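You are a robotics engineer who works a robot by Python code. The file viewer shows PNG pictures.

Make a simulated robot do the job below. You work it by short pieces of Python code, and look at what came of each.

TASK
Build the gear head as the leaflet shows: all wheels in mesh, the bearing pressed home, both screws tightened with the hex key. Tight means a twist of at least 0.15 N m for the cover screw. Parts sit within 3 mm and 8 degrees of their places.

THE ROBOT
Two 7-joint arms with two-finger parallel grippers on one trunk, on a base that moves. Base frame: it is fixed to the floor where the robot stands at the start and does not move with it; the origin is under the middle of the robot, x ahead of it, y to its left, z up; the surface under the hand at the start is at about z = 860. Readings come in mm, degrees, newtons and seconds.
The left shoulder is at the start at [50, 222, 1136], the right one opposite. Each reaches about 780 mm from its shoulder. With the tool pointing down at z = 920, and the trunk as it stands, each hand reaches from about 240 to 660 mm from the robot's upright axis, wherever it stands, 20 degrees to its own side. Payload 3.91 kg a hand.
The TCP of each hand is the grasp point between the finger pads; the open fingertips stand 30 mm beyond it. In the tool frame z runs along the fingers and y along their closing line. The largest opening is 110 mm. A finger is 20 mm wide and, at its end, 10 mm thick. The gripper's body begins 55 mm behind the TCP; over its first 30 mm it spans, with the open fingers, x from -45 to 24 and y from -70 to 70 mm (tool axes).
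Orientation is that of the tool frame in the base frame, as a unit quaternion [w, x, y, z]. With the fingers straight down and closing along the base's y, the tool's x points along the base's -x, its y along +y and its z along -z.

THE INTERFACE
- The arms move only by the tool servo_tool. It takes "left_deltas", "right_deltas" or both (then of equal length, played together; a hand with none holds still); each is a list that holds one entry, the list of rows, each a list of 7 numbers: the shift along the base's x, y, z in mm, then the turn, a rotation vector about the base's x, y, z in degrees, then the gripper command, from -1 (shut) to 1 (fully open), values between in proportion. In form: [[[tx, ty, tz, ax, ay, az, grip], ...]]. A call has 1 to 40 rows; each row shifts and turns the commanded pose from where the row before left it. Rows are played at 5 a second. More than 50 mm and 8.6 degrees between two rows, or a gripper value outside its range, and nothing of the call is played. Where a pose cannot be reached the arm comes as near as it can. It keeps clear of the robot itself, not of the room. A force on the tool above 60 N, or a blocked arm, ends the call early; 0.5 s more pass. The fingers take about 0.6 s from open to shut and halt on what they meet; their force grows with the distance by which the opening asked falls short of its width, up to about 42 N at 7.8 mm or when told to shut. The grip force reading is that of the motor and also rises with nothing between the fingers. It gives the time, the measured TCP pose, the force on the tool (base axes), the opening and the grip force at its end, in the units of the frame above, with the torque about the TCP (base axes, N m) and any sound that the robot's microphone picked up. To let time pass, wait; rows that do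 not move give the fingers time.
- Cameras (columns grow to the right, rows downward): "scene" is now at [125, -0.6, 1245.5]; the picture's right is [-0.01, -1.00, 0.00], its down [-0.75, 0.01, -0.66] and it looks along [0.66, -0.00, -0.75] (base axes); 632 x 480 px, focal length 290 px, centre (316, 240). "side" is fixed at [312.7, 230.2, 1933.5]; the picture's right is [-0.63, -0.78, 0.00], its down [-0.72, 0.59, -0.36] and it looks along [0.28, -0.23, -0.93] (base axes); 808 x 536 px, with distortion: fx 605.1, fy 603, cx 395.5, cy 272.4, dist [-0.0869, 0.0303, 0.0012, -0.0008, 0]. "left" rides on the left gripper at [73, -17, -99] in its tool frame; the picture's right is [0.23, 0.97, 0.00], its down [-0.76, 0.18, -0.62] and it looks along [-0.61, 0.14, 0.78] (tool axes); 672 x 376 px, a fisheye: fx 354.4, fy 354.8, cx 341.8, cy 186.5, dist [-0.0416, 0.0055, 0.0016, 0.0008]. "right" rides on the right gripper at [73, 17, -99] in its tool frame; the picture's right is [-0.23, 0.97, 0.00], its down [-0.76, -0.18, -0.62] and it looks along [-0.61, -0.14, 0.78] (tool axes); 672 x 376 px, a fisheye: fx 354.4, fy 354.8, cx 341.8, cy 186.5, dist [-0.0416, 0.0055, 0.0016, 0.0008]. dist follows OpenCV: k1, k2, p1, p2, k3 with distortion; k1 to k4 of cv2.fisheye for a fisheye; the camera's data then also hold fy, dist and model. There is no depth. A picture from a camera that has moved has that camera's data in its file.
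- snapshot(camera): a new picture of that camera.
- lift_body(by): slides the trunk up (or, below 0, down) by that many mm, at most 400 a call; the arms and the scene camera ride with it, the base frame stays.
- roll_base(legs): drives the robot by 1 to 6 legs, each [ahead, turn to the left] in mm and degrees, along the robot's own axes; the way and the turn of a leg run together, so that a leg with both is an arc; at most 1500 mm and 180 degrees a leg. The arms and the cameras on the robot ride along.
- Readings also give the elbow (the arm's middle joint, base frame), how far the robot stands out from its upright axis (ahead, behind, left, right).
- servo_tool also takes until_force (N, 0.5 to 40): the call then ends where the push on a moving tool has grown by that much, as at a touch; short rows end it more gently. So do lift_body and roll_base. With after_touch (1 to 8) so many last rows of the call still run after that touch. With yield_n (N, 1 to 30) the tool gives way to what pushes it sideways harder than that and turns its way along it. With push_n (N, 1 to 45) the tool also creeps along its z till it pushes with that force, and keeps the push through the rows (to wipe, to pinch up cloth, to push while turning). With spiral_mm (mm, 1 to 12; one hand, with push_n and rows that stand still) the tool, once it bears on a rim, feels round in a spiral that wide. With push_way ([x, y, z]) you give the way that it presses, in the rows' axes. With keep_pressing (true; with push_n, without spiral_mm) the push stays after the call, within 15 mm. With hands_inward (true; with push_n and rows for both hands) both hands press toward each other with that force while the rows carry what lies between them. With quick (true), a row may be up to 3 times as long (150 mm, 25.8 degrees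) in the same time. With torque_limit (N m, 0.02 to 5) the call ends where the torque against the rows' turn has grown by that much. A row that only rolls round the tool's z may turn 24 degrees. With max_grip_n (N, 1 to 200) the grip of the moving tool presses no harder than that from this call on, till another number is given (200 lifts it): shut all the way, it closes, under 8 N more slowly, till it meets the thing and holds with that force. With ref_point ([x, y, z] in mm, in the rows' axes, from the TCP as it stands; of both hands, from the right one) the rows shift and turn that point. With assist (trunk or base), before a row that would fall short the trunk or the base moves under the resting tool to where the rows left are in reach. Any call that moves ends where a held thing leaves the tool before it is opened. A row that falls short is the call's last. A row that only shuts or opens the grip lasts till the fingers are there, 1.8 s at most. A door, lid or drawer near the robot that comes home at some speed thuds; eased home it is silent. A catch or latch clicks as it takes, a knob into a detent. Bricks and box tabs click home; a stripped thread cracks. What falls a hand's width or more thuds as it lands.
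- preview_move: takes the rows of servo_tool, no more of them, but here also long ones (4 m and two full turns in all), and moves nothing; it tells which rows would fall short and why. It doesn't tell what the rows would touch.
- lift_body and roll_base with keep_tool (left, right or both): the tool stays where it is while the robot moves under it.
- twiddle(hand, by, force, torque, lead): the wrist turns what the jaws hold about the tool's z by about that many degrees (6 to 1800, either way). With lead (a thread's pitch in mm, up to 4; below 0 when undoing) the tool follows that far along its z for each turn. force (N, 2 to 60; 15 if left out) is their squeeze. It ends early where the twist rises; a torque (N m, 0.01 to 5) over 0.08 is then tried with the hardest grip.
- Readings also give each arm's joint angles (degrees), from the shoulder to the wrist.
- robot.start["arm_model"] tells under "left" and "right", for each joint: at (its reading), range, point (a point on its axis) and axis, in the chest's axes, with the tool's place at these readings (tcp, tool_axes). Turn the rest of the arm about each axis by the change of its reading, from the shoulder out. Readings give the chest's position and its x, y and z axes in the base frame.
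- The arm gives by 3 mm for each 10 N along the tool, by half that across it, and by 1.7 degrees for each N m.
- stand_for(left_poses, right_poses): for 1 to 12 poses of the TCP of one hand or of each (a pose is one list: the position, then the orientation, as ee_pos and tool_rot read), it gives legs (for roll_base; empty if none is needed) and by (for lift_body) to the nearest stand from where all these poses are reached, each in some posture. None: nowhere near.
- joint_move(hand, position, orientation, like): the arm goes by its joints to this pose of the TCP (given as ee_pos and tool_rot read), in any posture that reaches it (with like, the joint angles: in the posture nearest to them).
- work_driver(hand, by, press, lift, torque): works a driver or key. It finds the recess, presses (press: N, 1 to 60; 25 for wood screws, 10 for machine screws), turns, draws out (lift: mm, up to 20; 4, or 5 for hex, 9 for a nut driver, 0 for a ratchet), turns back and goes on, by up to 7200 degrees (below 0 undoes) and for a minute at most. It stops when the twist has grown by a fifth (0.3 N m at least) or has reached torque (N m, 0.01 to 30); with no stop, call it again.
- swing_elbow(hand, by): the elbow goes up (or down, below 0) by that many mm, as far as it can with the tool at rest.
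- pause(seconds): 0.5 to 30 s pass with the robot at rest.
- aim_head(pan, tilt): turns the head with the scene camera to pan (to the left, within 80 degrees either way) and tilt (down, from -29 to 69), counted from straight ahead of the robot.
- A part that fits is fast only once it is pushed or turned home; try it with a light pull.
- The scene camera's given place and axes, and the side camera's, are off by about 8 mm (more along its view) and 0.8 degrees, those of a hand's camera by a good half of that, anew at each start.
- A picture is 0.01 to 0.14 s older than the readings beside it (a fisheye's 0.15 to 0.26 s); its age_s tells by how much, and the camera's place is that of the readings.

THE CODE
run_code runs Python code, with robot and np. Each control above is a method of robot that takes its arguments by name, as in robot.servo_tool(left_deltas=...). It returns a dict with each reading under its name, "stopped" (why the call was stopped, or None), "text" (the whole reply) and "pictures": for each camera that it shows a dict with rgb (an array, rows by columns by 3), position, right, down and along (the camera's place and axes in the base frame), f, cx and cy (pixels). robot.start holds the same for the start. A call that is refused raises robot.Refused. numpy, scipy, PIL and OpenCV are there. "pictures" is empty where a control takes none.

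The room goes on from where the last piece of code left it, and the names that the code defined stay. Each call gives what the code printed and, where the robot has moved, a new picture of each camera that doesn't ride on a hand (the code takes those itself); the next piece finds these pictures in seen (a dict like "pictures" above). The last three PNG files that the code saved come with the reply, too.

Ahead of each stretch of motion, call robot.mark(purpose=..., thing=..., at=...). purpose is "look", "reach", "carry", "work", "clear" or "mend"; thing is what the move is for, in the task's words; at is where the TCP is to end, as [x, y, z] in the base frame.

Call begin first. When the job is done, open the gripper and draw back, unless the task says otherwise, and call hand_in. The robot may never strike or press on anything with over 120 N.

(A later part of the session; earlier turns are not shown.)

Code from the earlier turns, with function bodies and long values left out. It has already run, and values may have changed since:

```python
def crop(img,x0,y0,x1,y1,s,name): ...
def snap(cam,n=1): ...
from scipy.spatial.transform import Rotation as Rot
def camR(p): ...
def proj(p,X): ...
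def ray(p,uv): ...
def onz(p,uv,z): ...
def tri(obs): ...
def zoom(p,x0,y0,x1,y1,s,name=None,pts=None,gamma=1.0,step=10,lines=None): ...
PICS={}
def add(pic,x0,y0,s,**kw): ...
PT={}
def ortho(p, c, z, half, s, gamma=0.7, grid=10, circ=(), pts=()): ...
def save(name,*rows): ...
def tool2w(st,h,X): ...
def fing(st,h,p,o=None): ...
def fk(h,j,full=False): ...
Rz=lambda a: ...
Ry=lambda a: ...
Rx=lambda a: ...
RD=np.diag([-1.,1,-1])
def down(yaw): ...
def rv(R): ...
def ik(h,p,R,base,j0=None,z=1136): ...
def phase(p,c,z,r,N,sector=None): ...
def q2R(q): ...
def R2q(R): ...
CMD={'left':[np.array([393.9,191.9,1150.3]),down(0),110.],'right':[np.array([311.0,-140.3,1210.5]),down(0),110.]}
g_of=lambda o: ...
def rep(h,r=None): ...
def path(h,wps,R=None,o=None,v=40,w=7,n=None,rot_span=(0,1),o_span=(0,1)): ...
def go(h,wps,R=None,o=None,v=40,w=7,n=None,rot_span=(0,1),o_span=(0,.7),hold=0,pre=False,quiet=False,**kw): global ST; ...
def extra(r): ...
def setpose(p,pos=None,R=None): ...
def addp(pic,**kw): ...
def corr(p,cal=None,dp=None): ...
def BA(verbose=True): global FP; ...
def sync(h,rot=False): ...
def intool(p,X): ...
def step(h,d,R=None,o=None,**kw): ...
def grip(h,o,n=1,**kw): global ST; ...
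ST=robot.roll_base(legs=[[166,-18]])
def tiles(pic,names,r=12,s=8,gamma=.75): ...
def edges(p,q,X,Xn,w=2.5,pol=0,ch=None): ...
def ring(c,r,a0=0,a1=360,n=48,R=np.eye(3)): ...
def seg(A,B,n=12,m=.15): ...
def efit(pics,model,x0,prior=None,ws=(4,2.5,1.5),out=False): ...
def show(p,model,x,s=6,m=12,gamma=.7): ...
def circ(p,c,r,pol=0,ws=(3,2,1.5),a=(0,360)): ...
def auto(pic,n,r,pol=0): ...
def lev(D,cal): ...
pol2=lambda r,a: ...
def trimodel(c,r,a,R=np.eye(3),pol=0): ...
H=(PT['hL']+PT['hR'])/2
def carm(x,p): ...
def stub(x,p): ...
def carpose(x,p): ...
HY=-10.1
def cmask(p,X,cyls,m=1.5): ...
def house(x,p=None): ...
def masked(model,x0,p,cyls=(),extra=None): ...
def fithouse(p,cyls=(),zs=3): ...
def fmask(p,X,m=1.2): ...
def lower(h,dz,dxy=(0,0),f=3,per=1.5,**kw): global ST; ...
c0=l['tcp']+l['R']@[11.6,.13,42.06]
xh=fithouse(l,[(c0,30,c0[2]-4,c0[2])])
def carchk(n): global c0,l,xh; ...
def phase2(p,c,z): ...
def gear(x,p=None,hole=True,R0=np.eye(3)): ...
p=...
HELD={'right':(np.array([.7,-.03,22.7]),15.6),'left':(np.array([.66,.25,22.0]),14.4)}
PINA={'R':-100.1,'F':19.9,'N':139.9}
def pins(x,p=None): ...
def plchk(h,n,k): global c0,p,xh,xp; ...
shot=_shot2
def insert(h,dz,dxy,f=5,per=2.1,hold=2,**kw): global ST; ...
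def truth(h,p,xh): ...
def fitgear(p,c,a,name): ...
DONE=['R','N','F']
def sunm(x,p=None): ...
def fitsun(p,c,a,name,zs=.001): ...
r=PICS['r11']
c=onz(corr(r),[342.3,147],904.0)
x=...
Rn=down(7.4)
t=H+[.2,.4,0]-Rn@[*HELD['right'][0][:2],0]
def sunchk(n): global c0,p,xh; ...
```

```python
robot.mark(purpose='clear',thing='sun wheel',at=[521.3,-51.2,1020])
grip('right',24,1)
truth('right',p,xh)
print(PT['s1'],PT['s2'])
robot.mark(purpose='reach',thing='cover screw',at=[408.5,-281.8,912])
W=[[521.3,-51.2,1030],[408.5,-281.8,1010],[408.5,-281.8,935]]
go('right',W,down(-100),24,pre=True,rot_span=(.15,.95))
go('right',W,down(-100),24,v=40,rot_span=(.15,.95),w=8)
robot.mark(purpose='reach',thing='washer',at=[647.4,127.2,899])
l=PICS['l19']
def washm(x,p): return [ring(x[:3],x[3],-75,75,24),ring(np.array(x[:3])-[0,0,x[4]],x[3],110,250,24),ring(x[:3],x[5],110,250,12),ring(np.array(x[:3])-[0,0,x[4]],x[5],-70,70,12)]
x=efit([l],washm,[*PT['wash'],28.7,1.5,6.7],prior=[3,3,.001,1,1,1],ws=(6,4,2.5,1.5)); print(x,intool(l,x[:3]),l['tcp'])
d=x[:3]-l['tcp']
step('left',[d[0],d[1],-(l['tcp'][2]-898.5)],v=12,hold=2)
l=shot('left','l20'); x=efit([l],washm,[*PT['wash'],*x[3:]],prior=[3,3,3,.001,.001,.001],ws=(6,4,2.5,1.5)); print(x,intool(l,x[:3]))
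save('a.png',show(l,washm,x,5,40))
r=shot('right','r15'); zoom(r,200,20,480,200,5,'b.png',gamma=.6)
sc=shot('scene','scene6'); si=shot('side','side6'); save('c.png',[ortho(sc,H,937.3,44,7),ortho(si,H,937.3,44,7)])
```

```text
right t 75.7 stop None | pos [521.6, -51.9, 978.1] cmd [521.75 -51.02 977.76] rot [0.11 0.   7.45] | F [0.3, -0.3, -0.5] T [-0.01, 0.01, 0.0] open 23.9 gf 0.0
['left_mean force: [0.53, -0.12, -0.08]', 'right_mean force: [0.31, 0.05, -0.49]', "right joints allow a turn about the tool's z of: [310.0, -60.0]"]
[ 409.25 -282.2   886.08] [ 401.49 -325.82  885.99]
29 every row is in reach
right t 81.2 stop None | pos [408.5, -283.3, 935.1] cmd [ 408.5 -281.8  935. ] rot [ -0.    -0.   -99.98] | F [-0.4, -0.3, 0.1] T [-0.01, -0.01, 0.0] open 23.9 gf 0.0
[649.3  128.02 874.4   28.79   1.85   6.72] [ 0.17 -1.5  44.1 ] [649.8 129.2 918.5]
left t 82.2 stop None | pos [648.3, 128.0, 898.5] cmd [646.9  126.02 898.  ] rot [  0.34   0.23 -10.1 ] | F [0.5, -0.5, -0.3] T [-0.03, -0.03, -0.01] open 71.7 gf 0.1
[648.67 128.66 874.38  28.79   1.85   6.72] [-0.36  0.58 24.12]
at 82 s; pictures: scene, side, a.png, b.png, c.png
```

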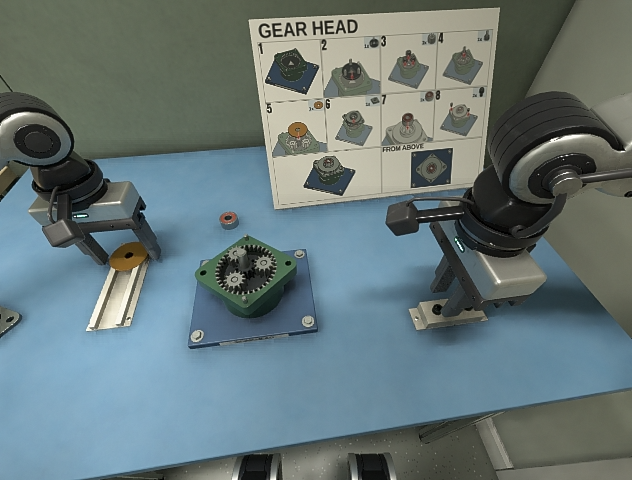

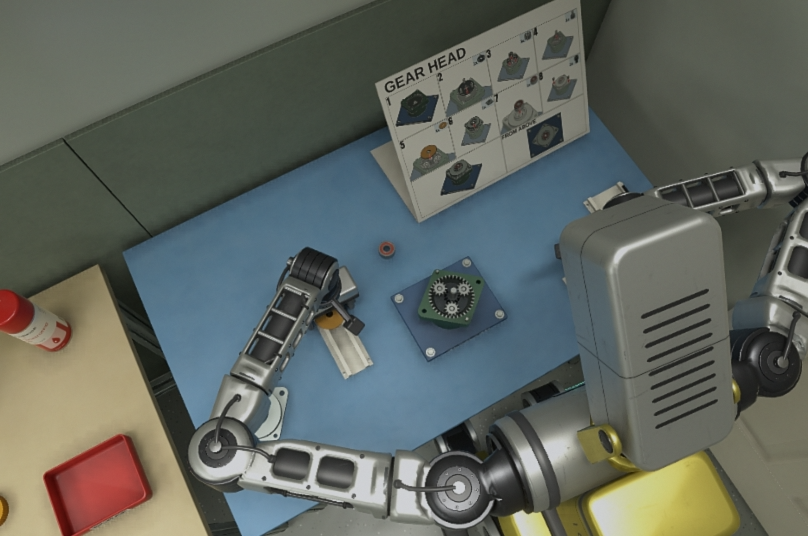

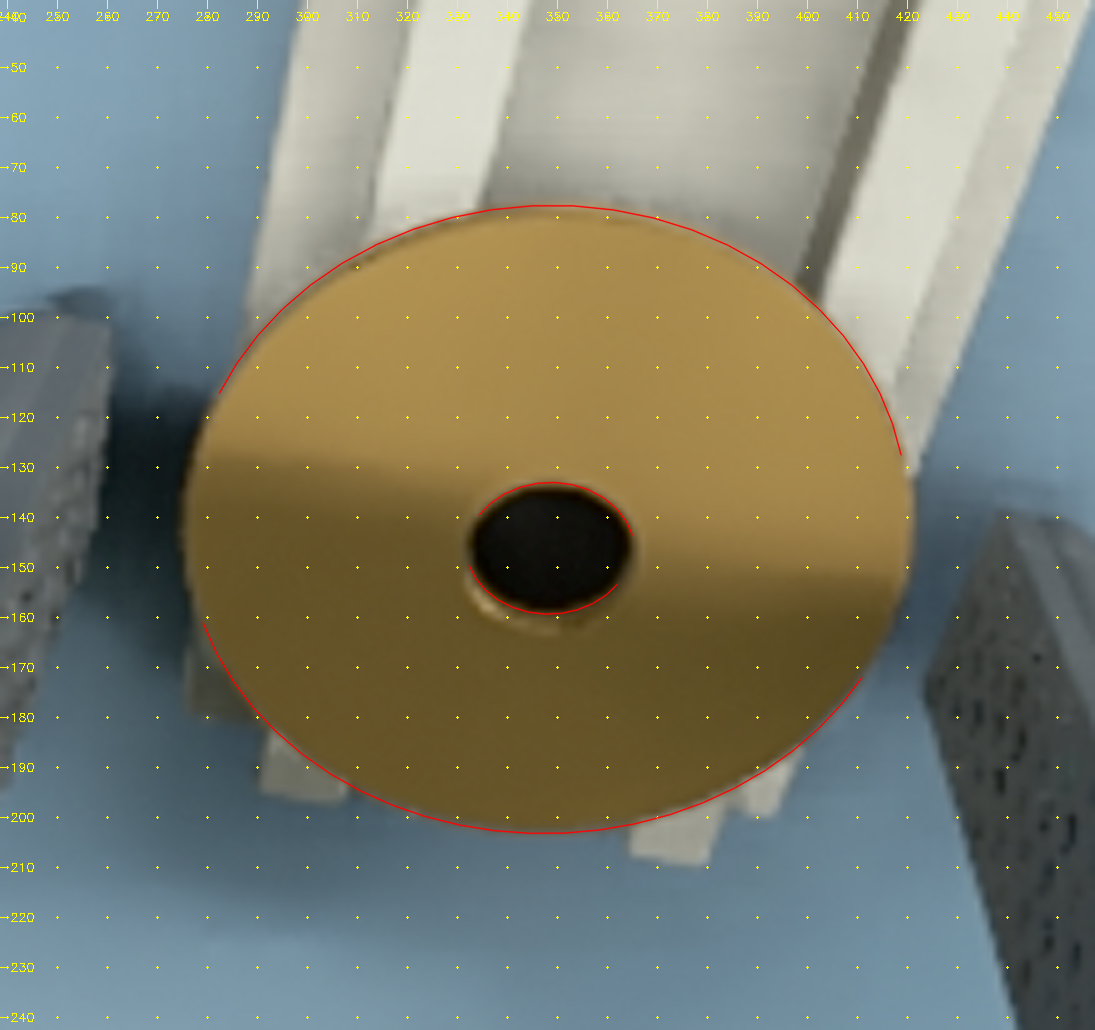

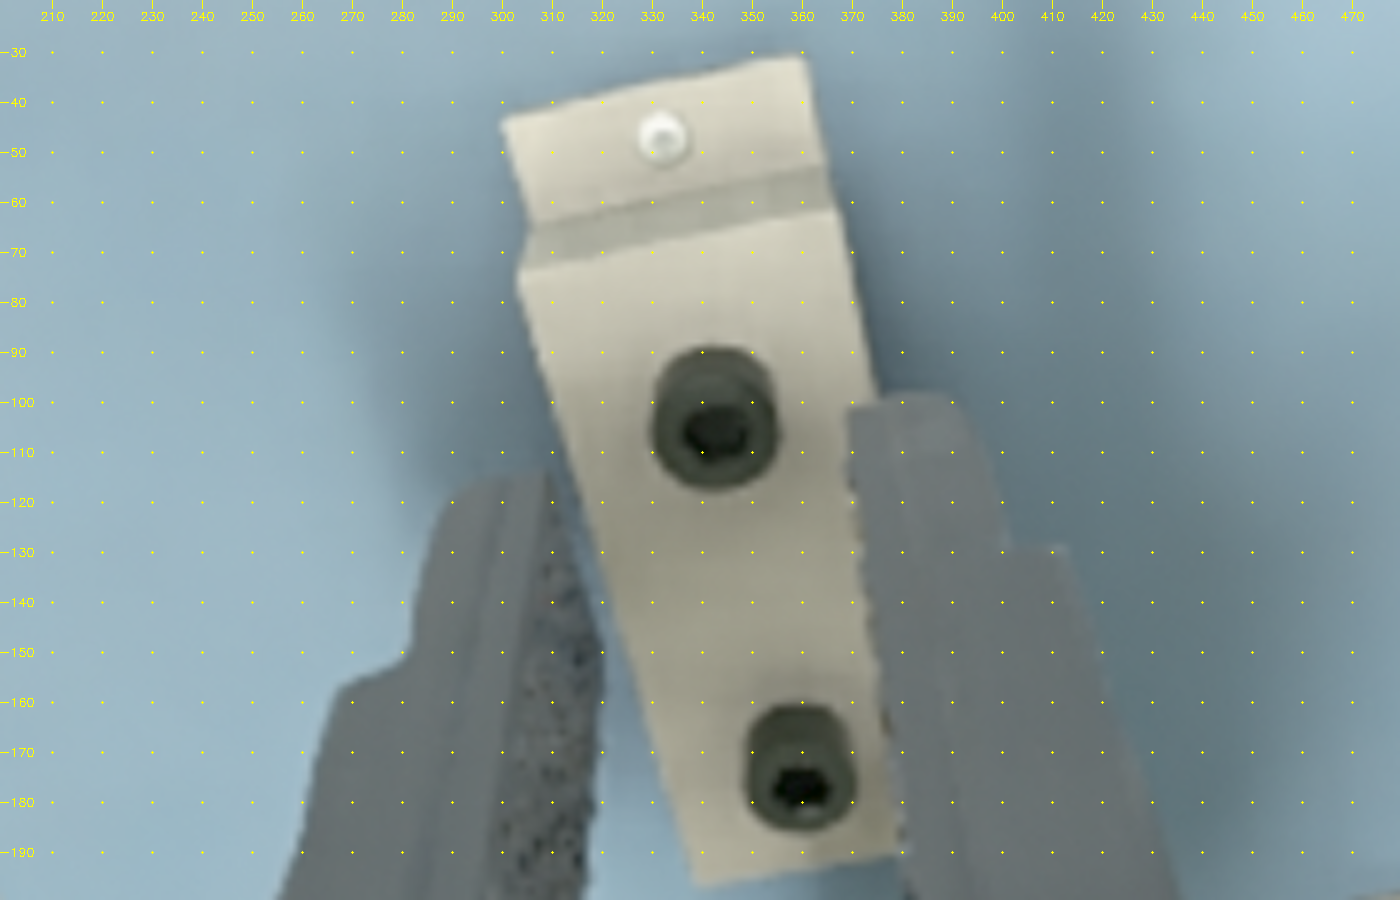

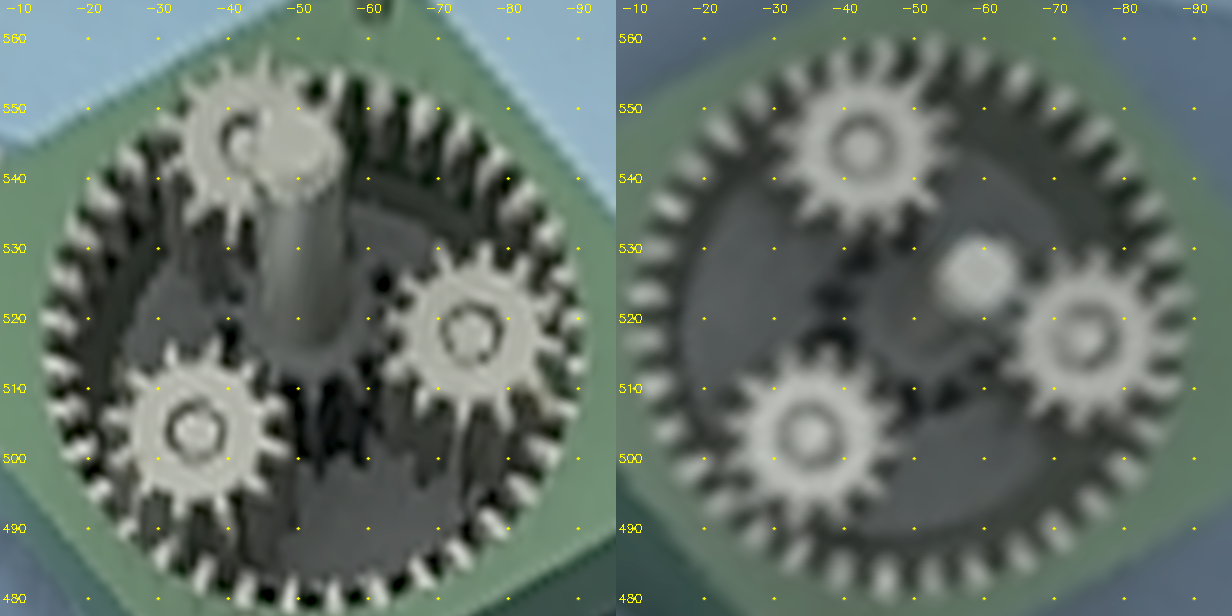

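```python
sc,si=PICS['scene6'],PICS['side6']
SUN,rr=tri([(corr(sc),proj(corr(sc),[545.3,-48.8,937.3])),(corr(si),proj(corr(si),[526.5,-59.2,937.3]))]); print(SUN,rr)
XW=x.copy()
grip('left',0,2,max_grip_n=14)
l=shot('left','l21'); x=efit([l],washm,XW,prior=[3,3,3,.001,.001,.001],ws=(4,2.5,1.5)); it=intool(l,x[:3]); print(x,it)
assert 55<ST['left_opening']<59
HELD['left']=(it,0)
robot.mark(purpose='carry',thing='washer',at=[521.3,-51.3,968])
CMD['left'][0]=np.array([647.3,126.8,898.4])
t=np.array([521.3,-51.3,0])-down(-10)@[it[0],it[1],0]
go('left',[[647.3,126.8,1020],[t[0],t[1],1022],[t[0],t[1],993]],down(-10),v=38,hold=3)
def wchk(n):
    global p,c0,xh
    p=shot('left',n); c0=p['tcp']+p['R']@HELD['left'][0]
    x=efit([p],lambda x,p:washm(x,p)[:2],[*c0,*XW[3:]],prior=[1,1,1,.001,.001,.001],ws=(2.5,1.5)); print('washer in hand',intool(p,x[:3]))
    xh=fithouse(p,[(c0,29,c0[2]-2,c0[2])]+[(H+pol2(24,PINA[j]),13.5,920,937.3) for j in DONE])
    s=xh[:3]+SUN-H; e=s-c0; print('err',e)
    L=np.vstack([proj(corr(p),c[0]) for c in fithouse.m(xh,p)+[ring(s,4.47,n=20)]+washm([*c0,*XW[3:]],p)])
    u,v=proj(corr(p),H); zoom(p,u-130,v-100,u+130,v+110,6,'a.png',gamma=.6,step=20,pts=L); return e
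e=wchk('l22')
```

```text
[520.5  -50.87 966.09] [array([-0.08,  0.09]), array([ 0.03, -0.08])]
left t 83.8 stop None | pos [648.4, 128.1, 898.5] cmd [646.9  126.02 898.  ] rot [  0.34   0.23 -10.1 ] | F [0.9, 0.0, -0.4] T [-0.02, -0.02, -0.02] open 57.5 gf 12.3
['left_mean force: [0.02, 0.12, -0.15]', 'right_mean force: [0.06, -0.15, 0.24]', "left joints allow a turn about the tool's z of: [220.0, -120.0]"]
[648.59 128.31 874.36  28.79   1.85   6.72] [-0.26  0.1  24.14]
left t 87.3 stop None | pos [522.8, -51.0, 994.2] cmd [521.03 -51.35 993.  ] rot [  0.34   0.11 -10.1 ] | F [0.8, 1.5, 2.7] T [0.01, -0.02, 0.02] open 57.5 gf 11.3
washer in hand [-1.69  0.31 25.81]
house [521.28 -52.   932.05 -10.13   4.1    0.8 ] d [-0.24 -0.62  1.64] rms 0.17 [0.06 0.03 0.12 0.04]
err [-2.77 -0.69 -2.33]
at 87 s; pictures: scene, side, a.png
```

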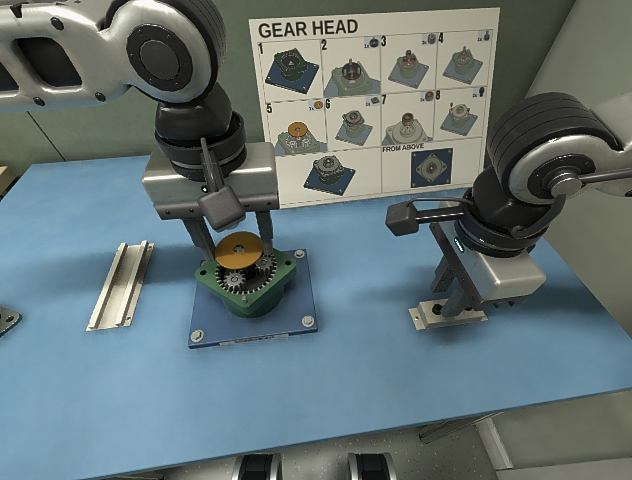

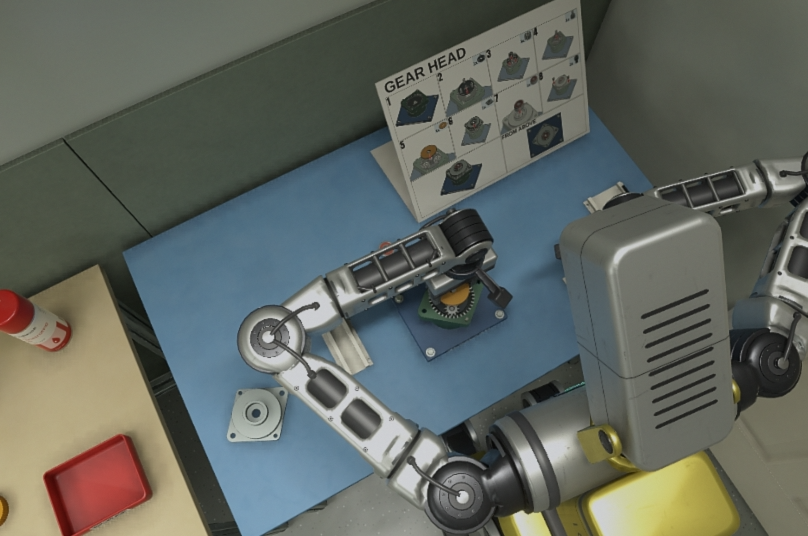

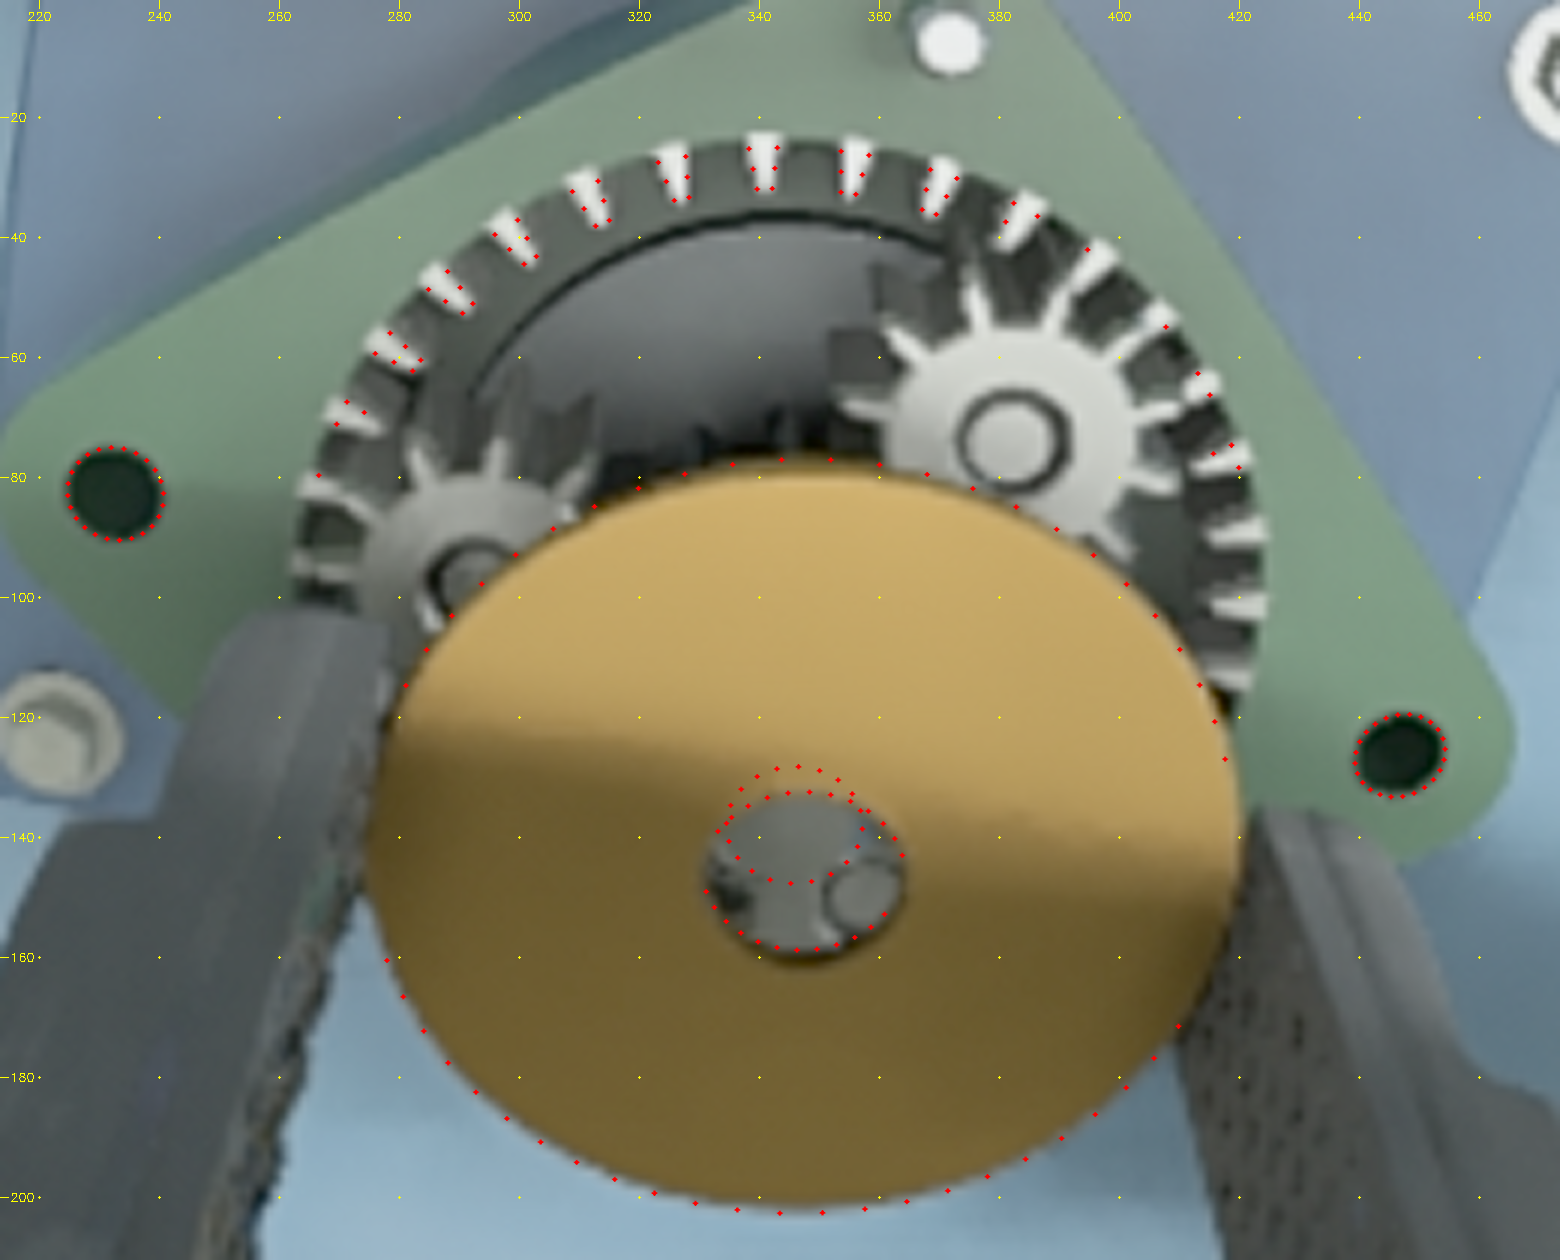

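```python
truth('left',p,xh)
SUN=np.array([521.0,-51.0,965.6])
step('left',[-2.2,-.7,.6],n=2,hold=2)
e=wchk('l23'); print(extra(ST))
```

```text
left t 88.2 stop None | pos [520.4, -51.7, 992.2] cmd [520.84 -51.08 993.16] rot [  0.34   0.23 -10.1 ] | F [0.4, 0.2, -0.9] T [-0.02, 0.0, -0.01] open 57.5 gf 11.6
washer in hand [-0.48  0.4  24.88]
house [521.7  -51.93 931.38 -10.17   4.09   0.76] d [ 0.18 -0.54  0.97] rms 0.15 [0.07 0.03 0.13 0.04]
err [ 0.59 -0.05 -1.49]
['left_mean force: [0.37, -0.01, -0.47]', 'right_mean force: [-0.05, 0.08, 0.23]', "left joints allow a turn about the tool's z of: [260.0, -80.0]"]
at 88 s; pictures: scene, side, a.png
```

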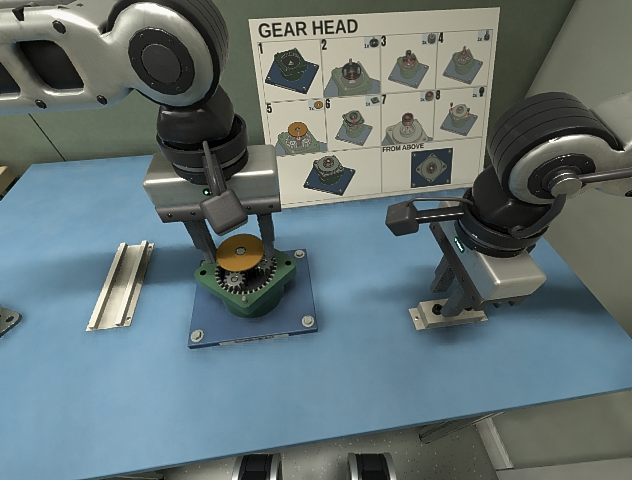

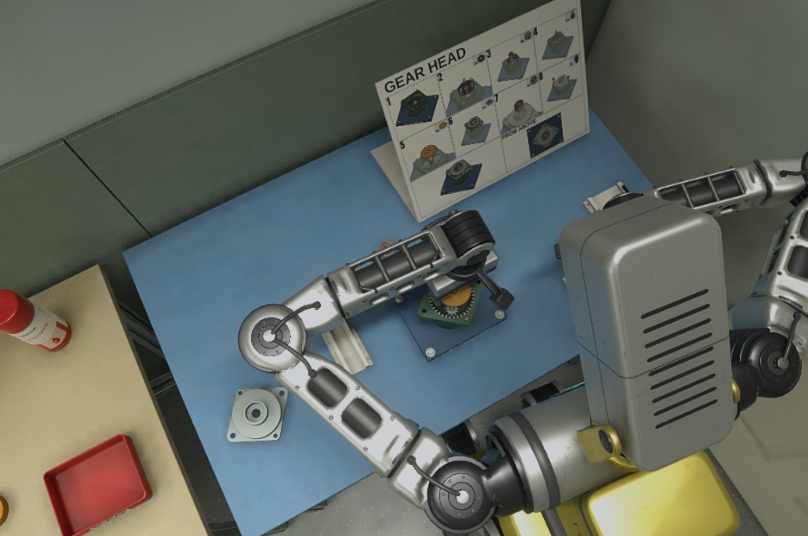

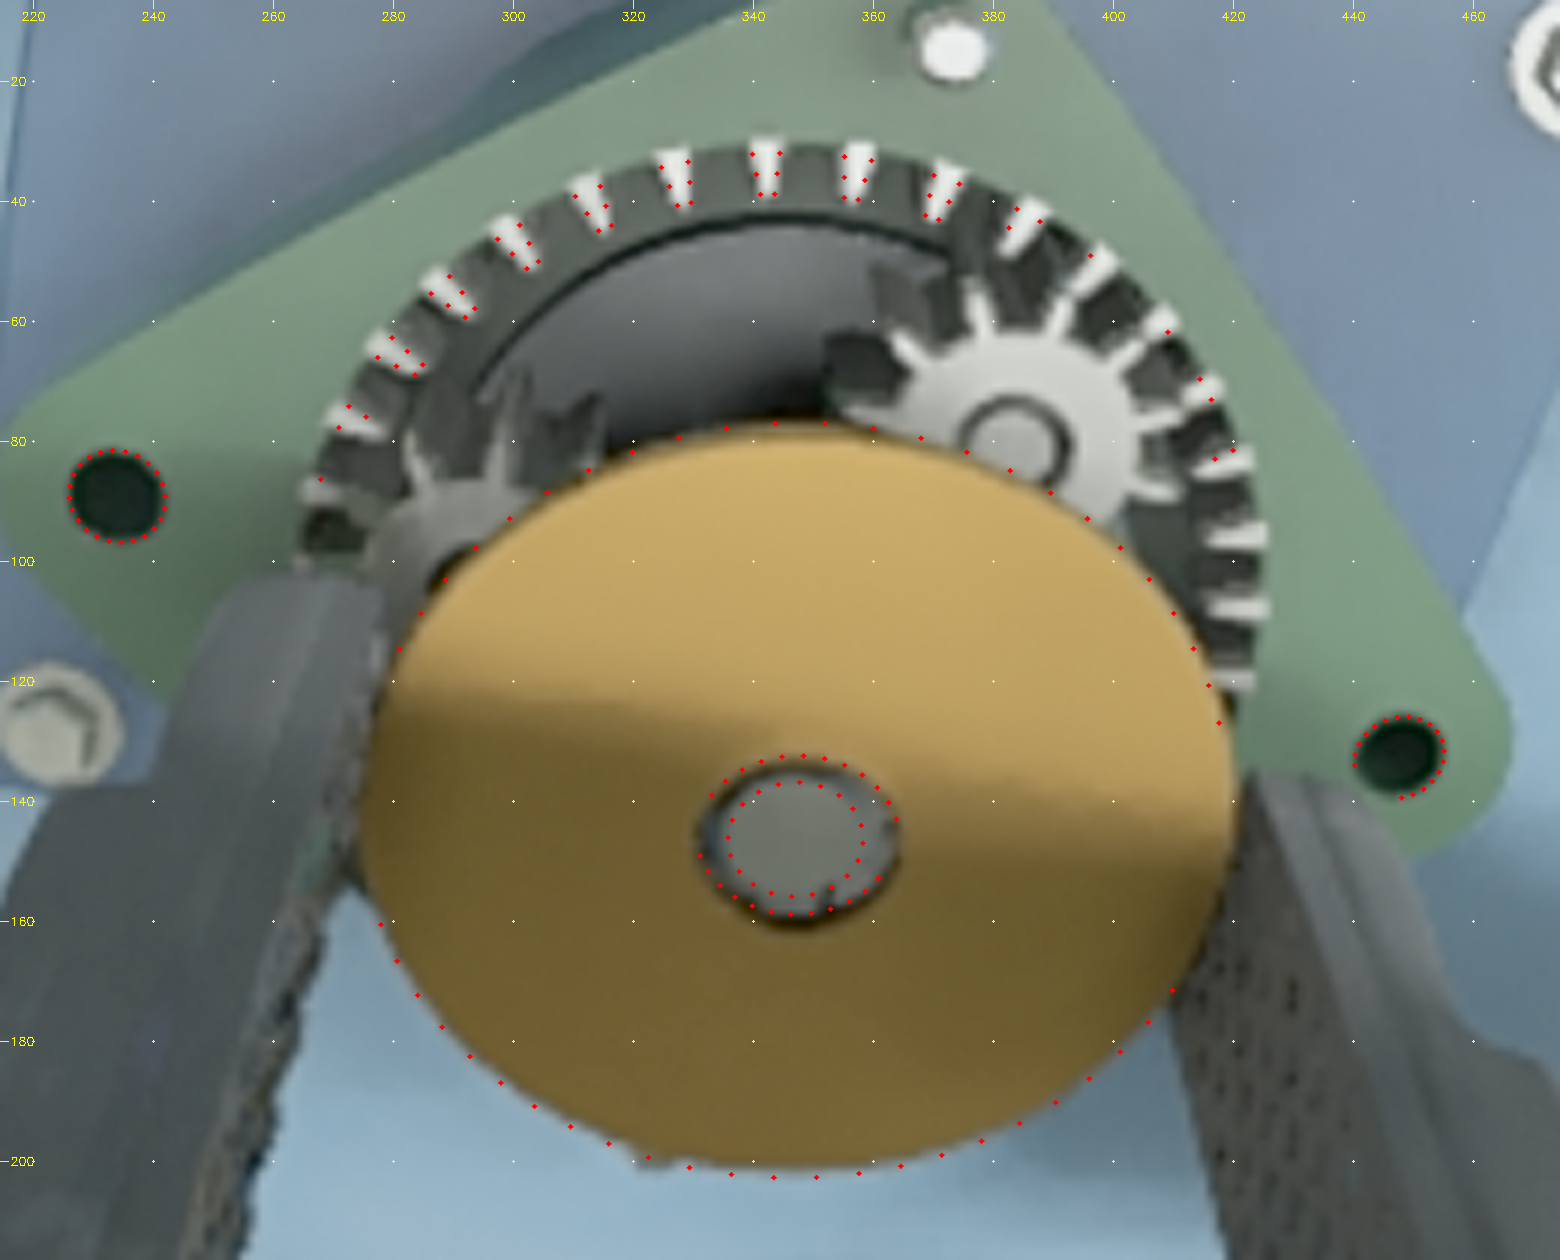

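```python
truth('left',p,xh)
insert('left',22.3,[.1,0],f=4,per=3)
l=shot('left','l24'); zoom(l,220,10,480,230,5,'a.png',gamma=.6,step=20)
V=(PT['vL']+PT['vR'])/2; d=PT['vL']-PT['vR']; VY=np.degrees(np.arctan2(d[1],d[0]))-90; print(V,VY,np.linalg.norm(d),PT['vN']-V)
def az(p,c): d=corr(p)['position']-c; return np.degrees(np.arctan2(d[1],d[0]))
def covd(x,p):
    a=az(p,V); f=lambda h:V+[x[6],x[7],h]
    return [ring(f(x[0]),x[1],a-50,a+50,20),ring(f(0),x[1],a-40,a+40,20),ring(f(x[2]),x[3],a-70,a+70,20),ring(f(x[0]),x[3],a-60,a+60,20),ring(f(x[2]),x[4],a+120,a+240,20),ring(f(x[5]),x[4],a+140,a+220,12)]
PP=[PICS[k] for k in ['l2','left0','right0','scene0','l1']]
x=efit(PP,covd,[10,42,19,19.5,15,8,0,0],ws=(3,2.5,1.5,1.2)); print(x,efit.rms,efit.sd); XV=x
save('b.png',[show(PP[0],covd,x,7),show(PP[1],covd,x,7)],[show(p,covd,x,7) for p in PP[2:]])
```

```text
left t 90.8 stop None | pos [520.1, -50.4, 970.7] cmd [520.32 -51.16 968.93] rot [  0.34   0.23 -10.1 ] | F [-0.1, -0.9, -0.8] T [0.01, -0.02, -0.01] open 57.5 gf 11.7
['left_mean force: [-0.49, -0.5, -0.83]', 'right_mean force: [0.12, -0.08, -0.46]', "left joints allow a turn about the tool's z of: [260.0, -80.0]"]
[582.68 333.98 865.79] 3.622884279093853 110.10743210734226 [-49.69  -3.21  -0.04]
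[10.62 42.84 20.1  21.07 16.41 10.68  0.2   0.22] 0.13951939484881376 [0.09 0.12 0.11 0.11 0.14 0.14 0.08 0.12]
at 91 s; pictures: scene, side, a.png, b.png
```

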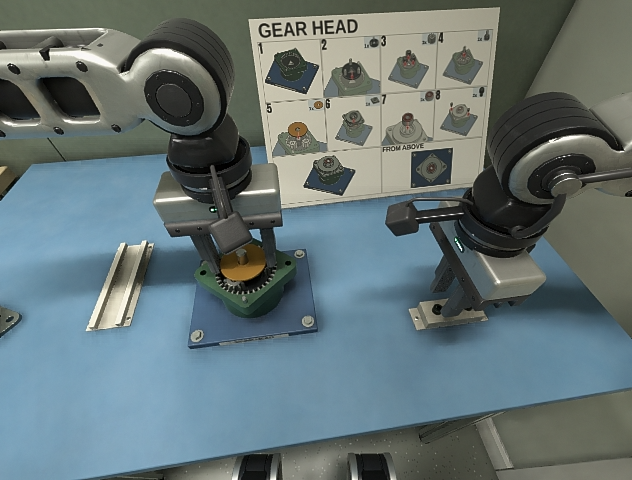

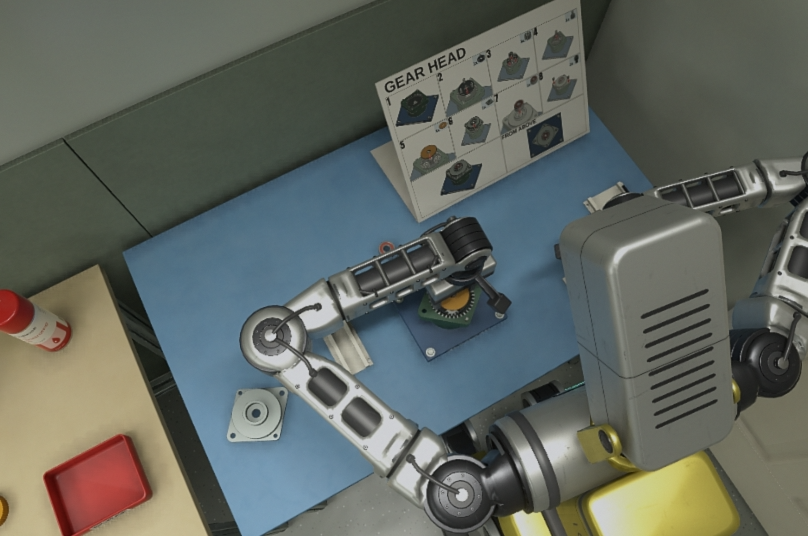

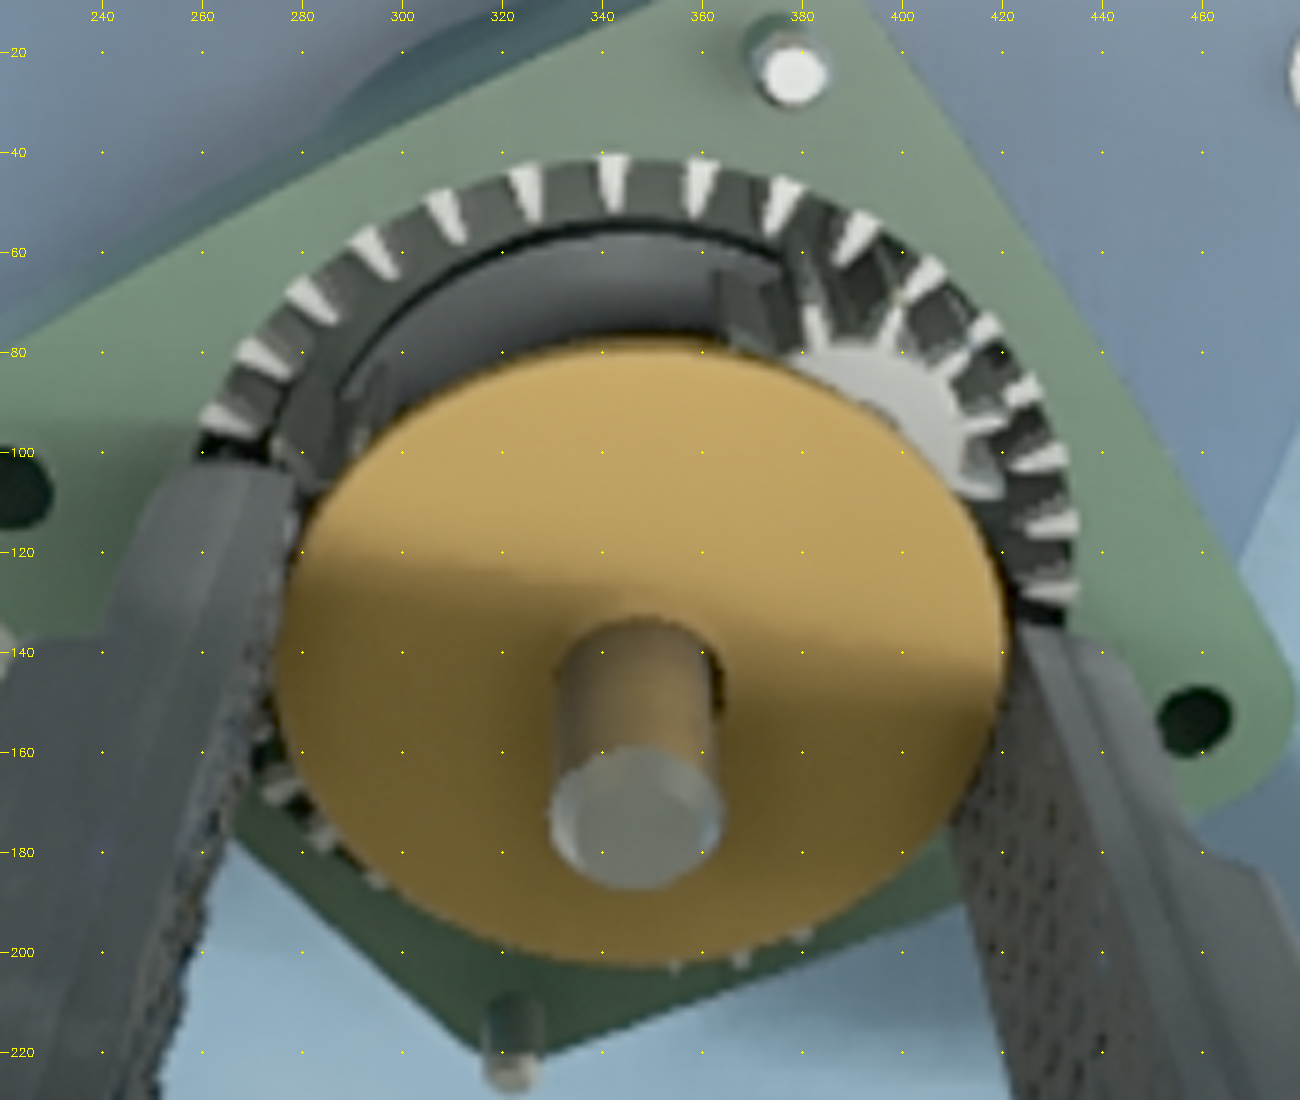

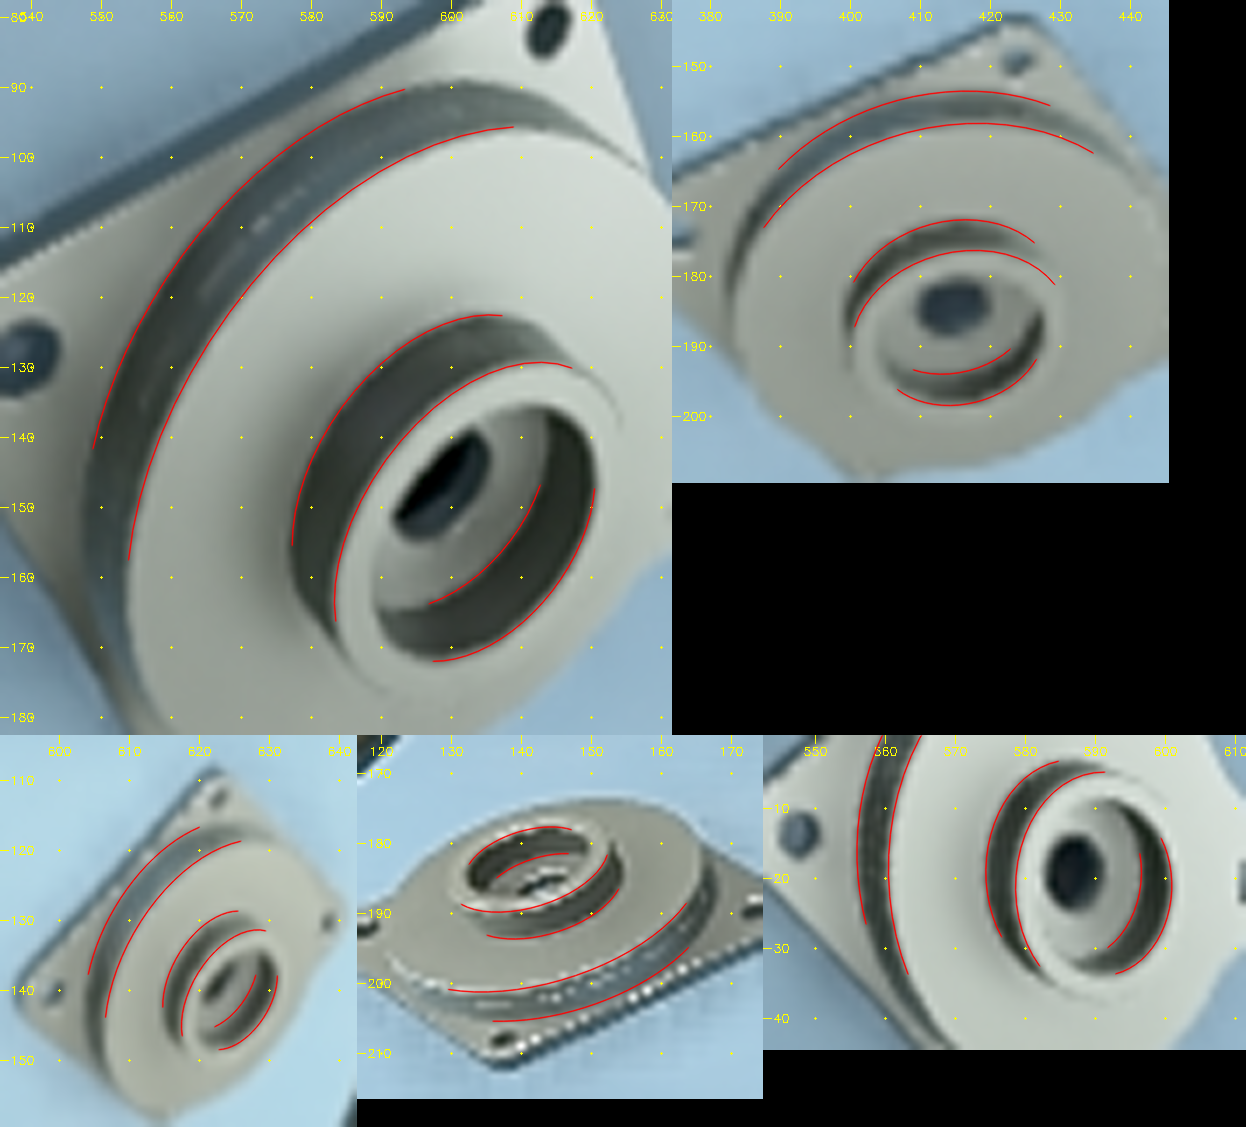

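```python
robot.mark(purpose='clear',thing='washer',at=[520.4,-51,1020])
grip('left',66,1)
robot.mark(purpose='reach',thing='cover',at=[582.9,334.2,908])
W=[[520.4,-51.1,1030],[582.9,334.2,1000],[582.9,334.2,926]]
go('left',W,down(3.6),56,pre=True)
go('left',W,down(3.6),56,v=42,rot_span=(.2,.9),o_span=(.4,.7),hold=3)
l=shot('left','l25')
def covm(x,p):
    c=np.array(x[:3]); R=Rot.from_rotvec(np.radians([x[4],x[5],0])).as_matrix()@Rz(x[3]); a=az(p,c)-x[3]; f=lambda *v:c+R@np.array(v,float)
    return [ring(f(0,55,0),4.55,a-60,a+120,14,R),ring(f(0,-55,0),4.55,a-120,a+60,14,R),ring(f(-49.8,0,0),3.4,0,360,20,R),ring(f(0,0,10.6),42.84,a-50,a+50,24,R),ring(f(0,0,20.1),21.07,a-55,a+55,20,R),ring(f(0,0,20.1),16.41,a+120,a+240,20,R),ring(f(0,0,10.6),21.07,a-50,a+50,20,R)]
def fitcov(p,c,a,tilt=.01,name='a.png'):
    x0=[*c,a,0,0]; m=masked(covm,x0,p)
    x=efit(p,m,x0,prior=[3,3,3,2,tilt,tilt],ws=(4,2.5,1.5,1.2)); print('cover',x,efit.rms,efit.sd,intool(p,x[:3])); save(name,show(p,m,x,5,25)); return x
x=fitcov(l,V+[.2,.2,0],VY)
sc=shot('scene','scene7'); si=shot('side','side7'); save('c.png',[ortho(sc,H,939.3,60,6,circ=[(H[0],H[1],28.8)]),ortho(si,H,939.3,60,6,circ=[(H[0],H[1],28.8)])])
```

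```text
left t 91.4 stop None | pos [522.0, -51.3, 971.5] cmd [520.32 -51.16 968.93] rot [  0.34   0.23 -10.1 ] | F [-0.8, 0.1, -0.2] T [-0.01, 0.05, 0.01] open 66.5 gf 0.0
['left_mean force: [0.02, -0.08, -0.23]', 'right_mean force: [0.29, -0.14, 0.0]', "left joints allow a turn about the tool's z of: [260.0, -80.0]"]
19 every row is in reach
left t 95.7 stop None | pos [582.7, 333.8, 929.3] cmd [582.9 334.2 926. ] rot [0.11 0.11 3.21] | F [0.4, -0.1, 0.7] T [-0.01, 0.01, 0.01] open 55.8 gf 0.1
cover [584.97 334.34 864.47   3.56  -0.     0.  ] 0.4001794412223736 [0.06 0.04 0.16 0.11 0.01 0.01] [-2.42  0.28 64.83]
at 96 s; pictures: scene, side, a.png, c.png
```

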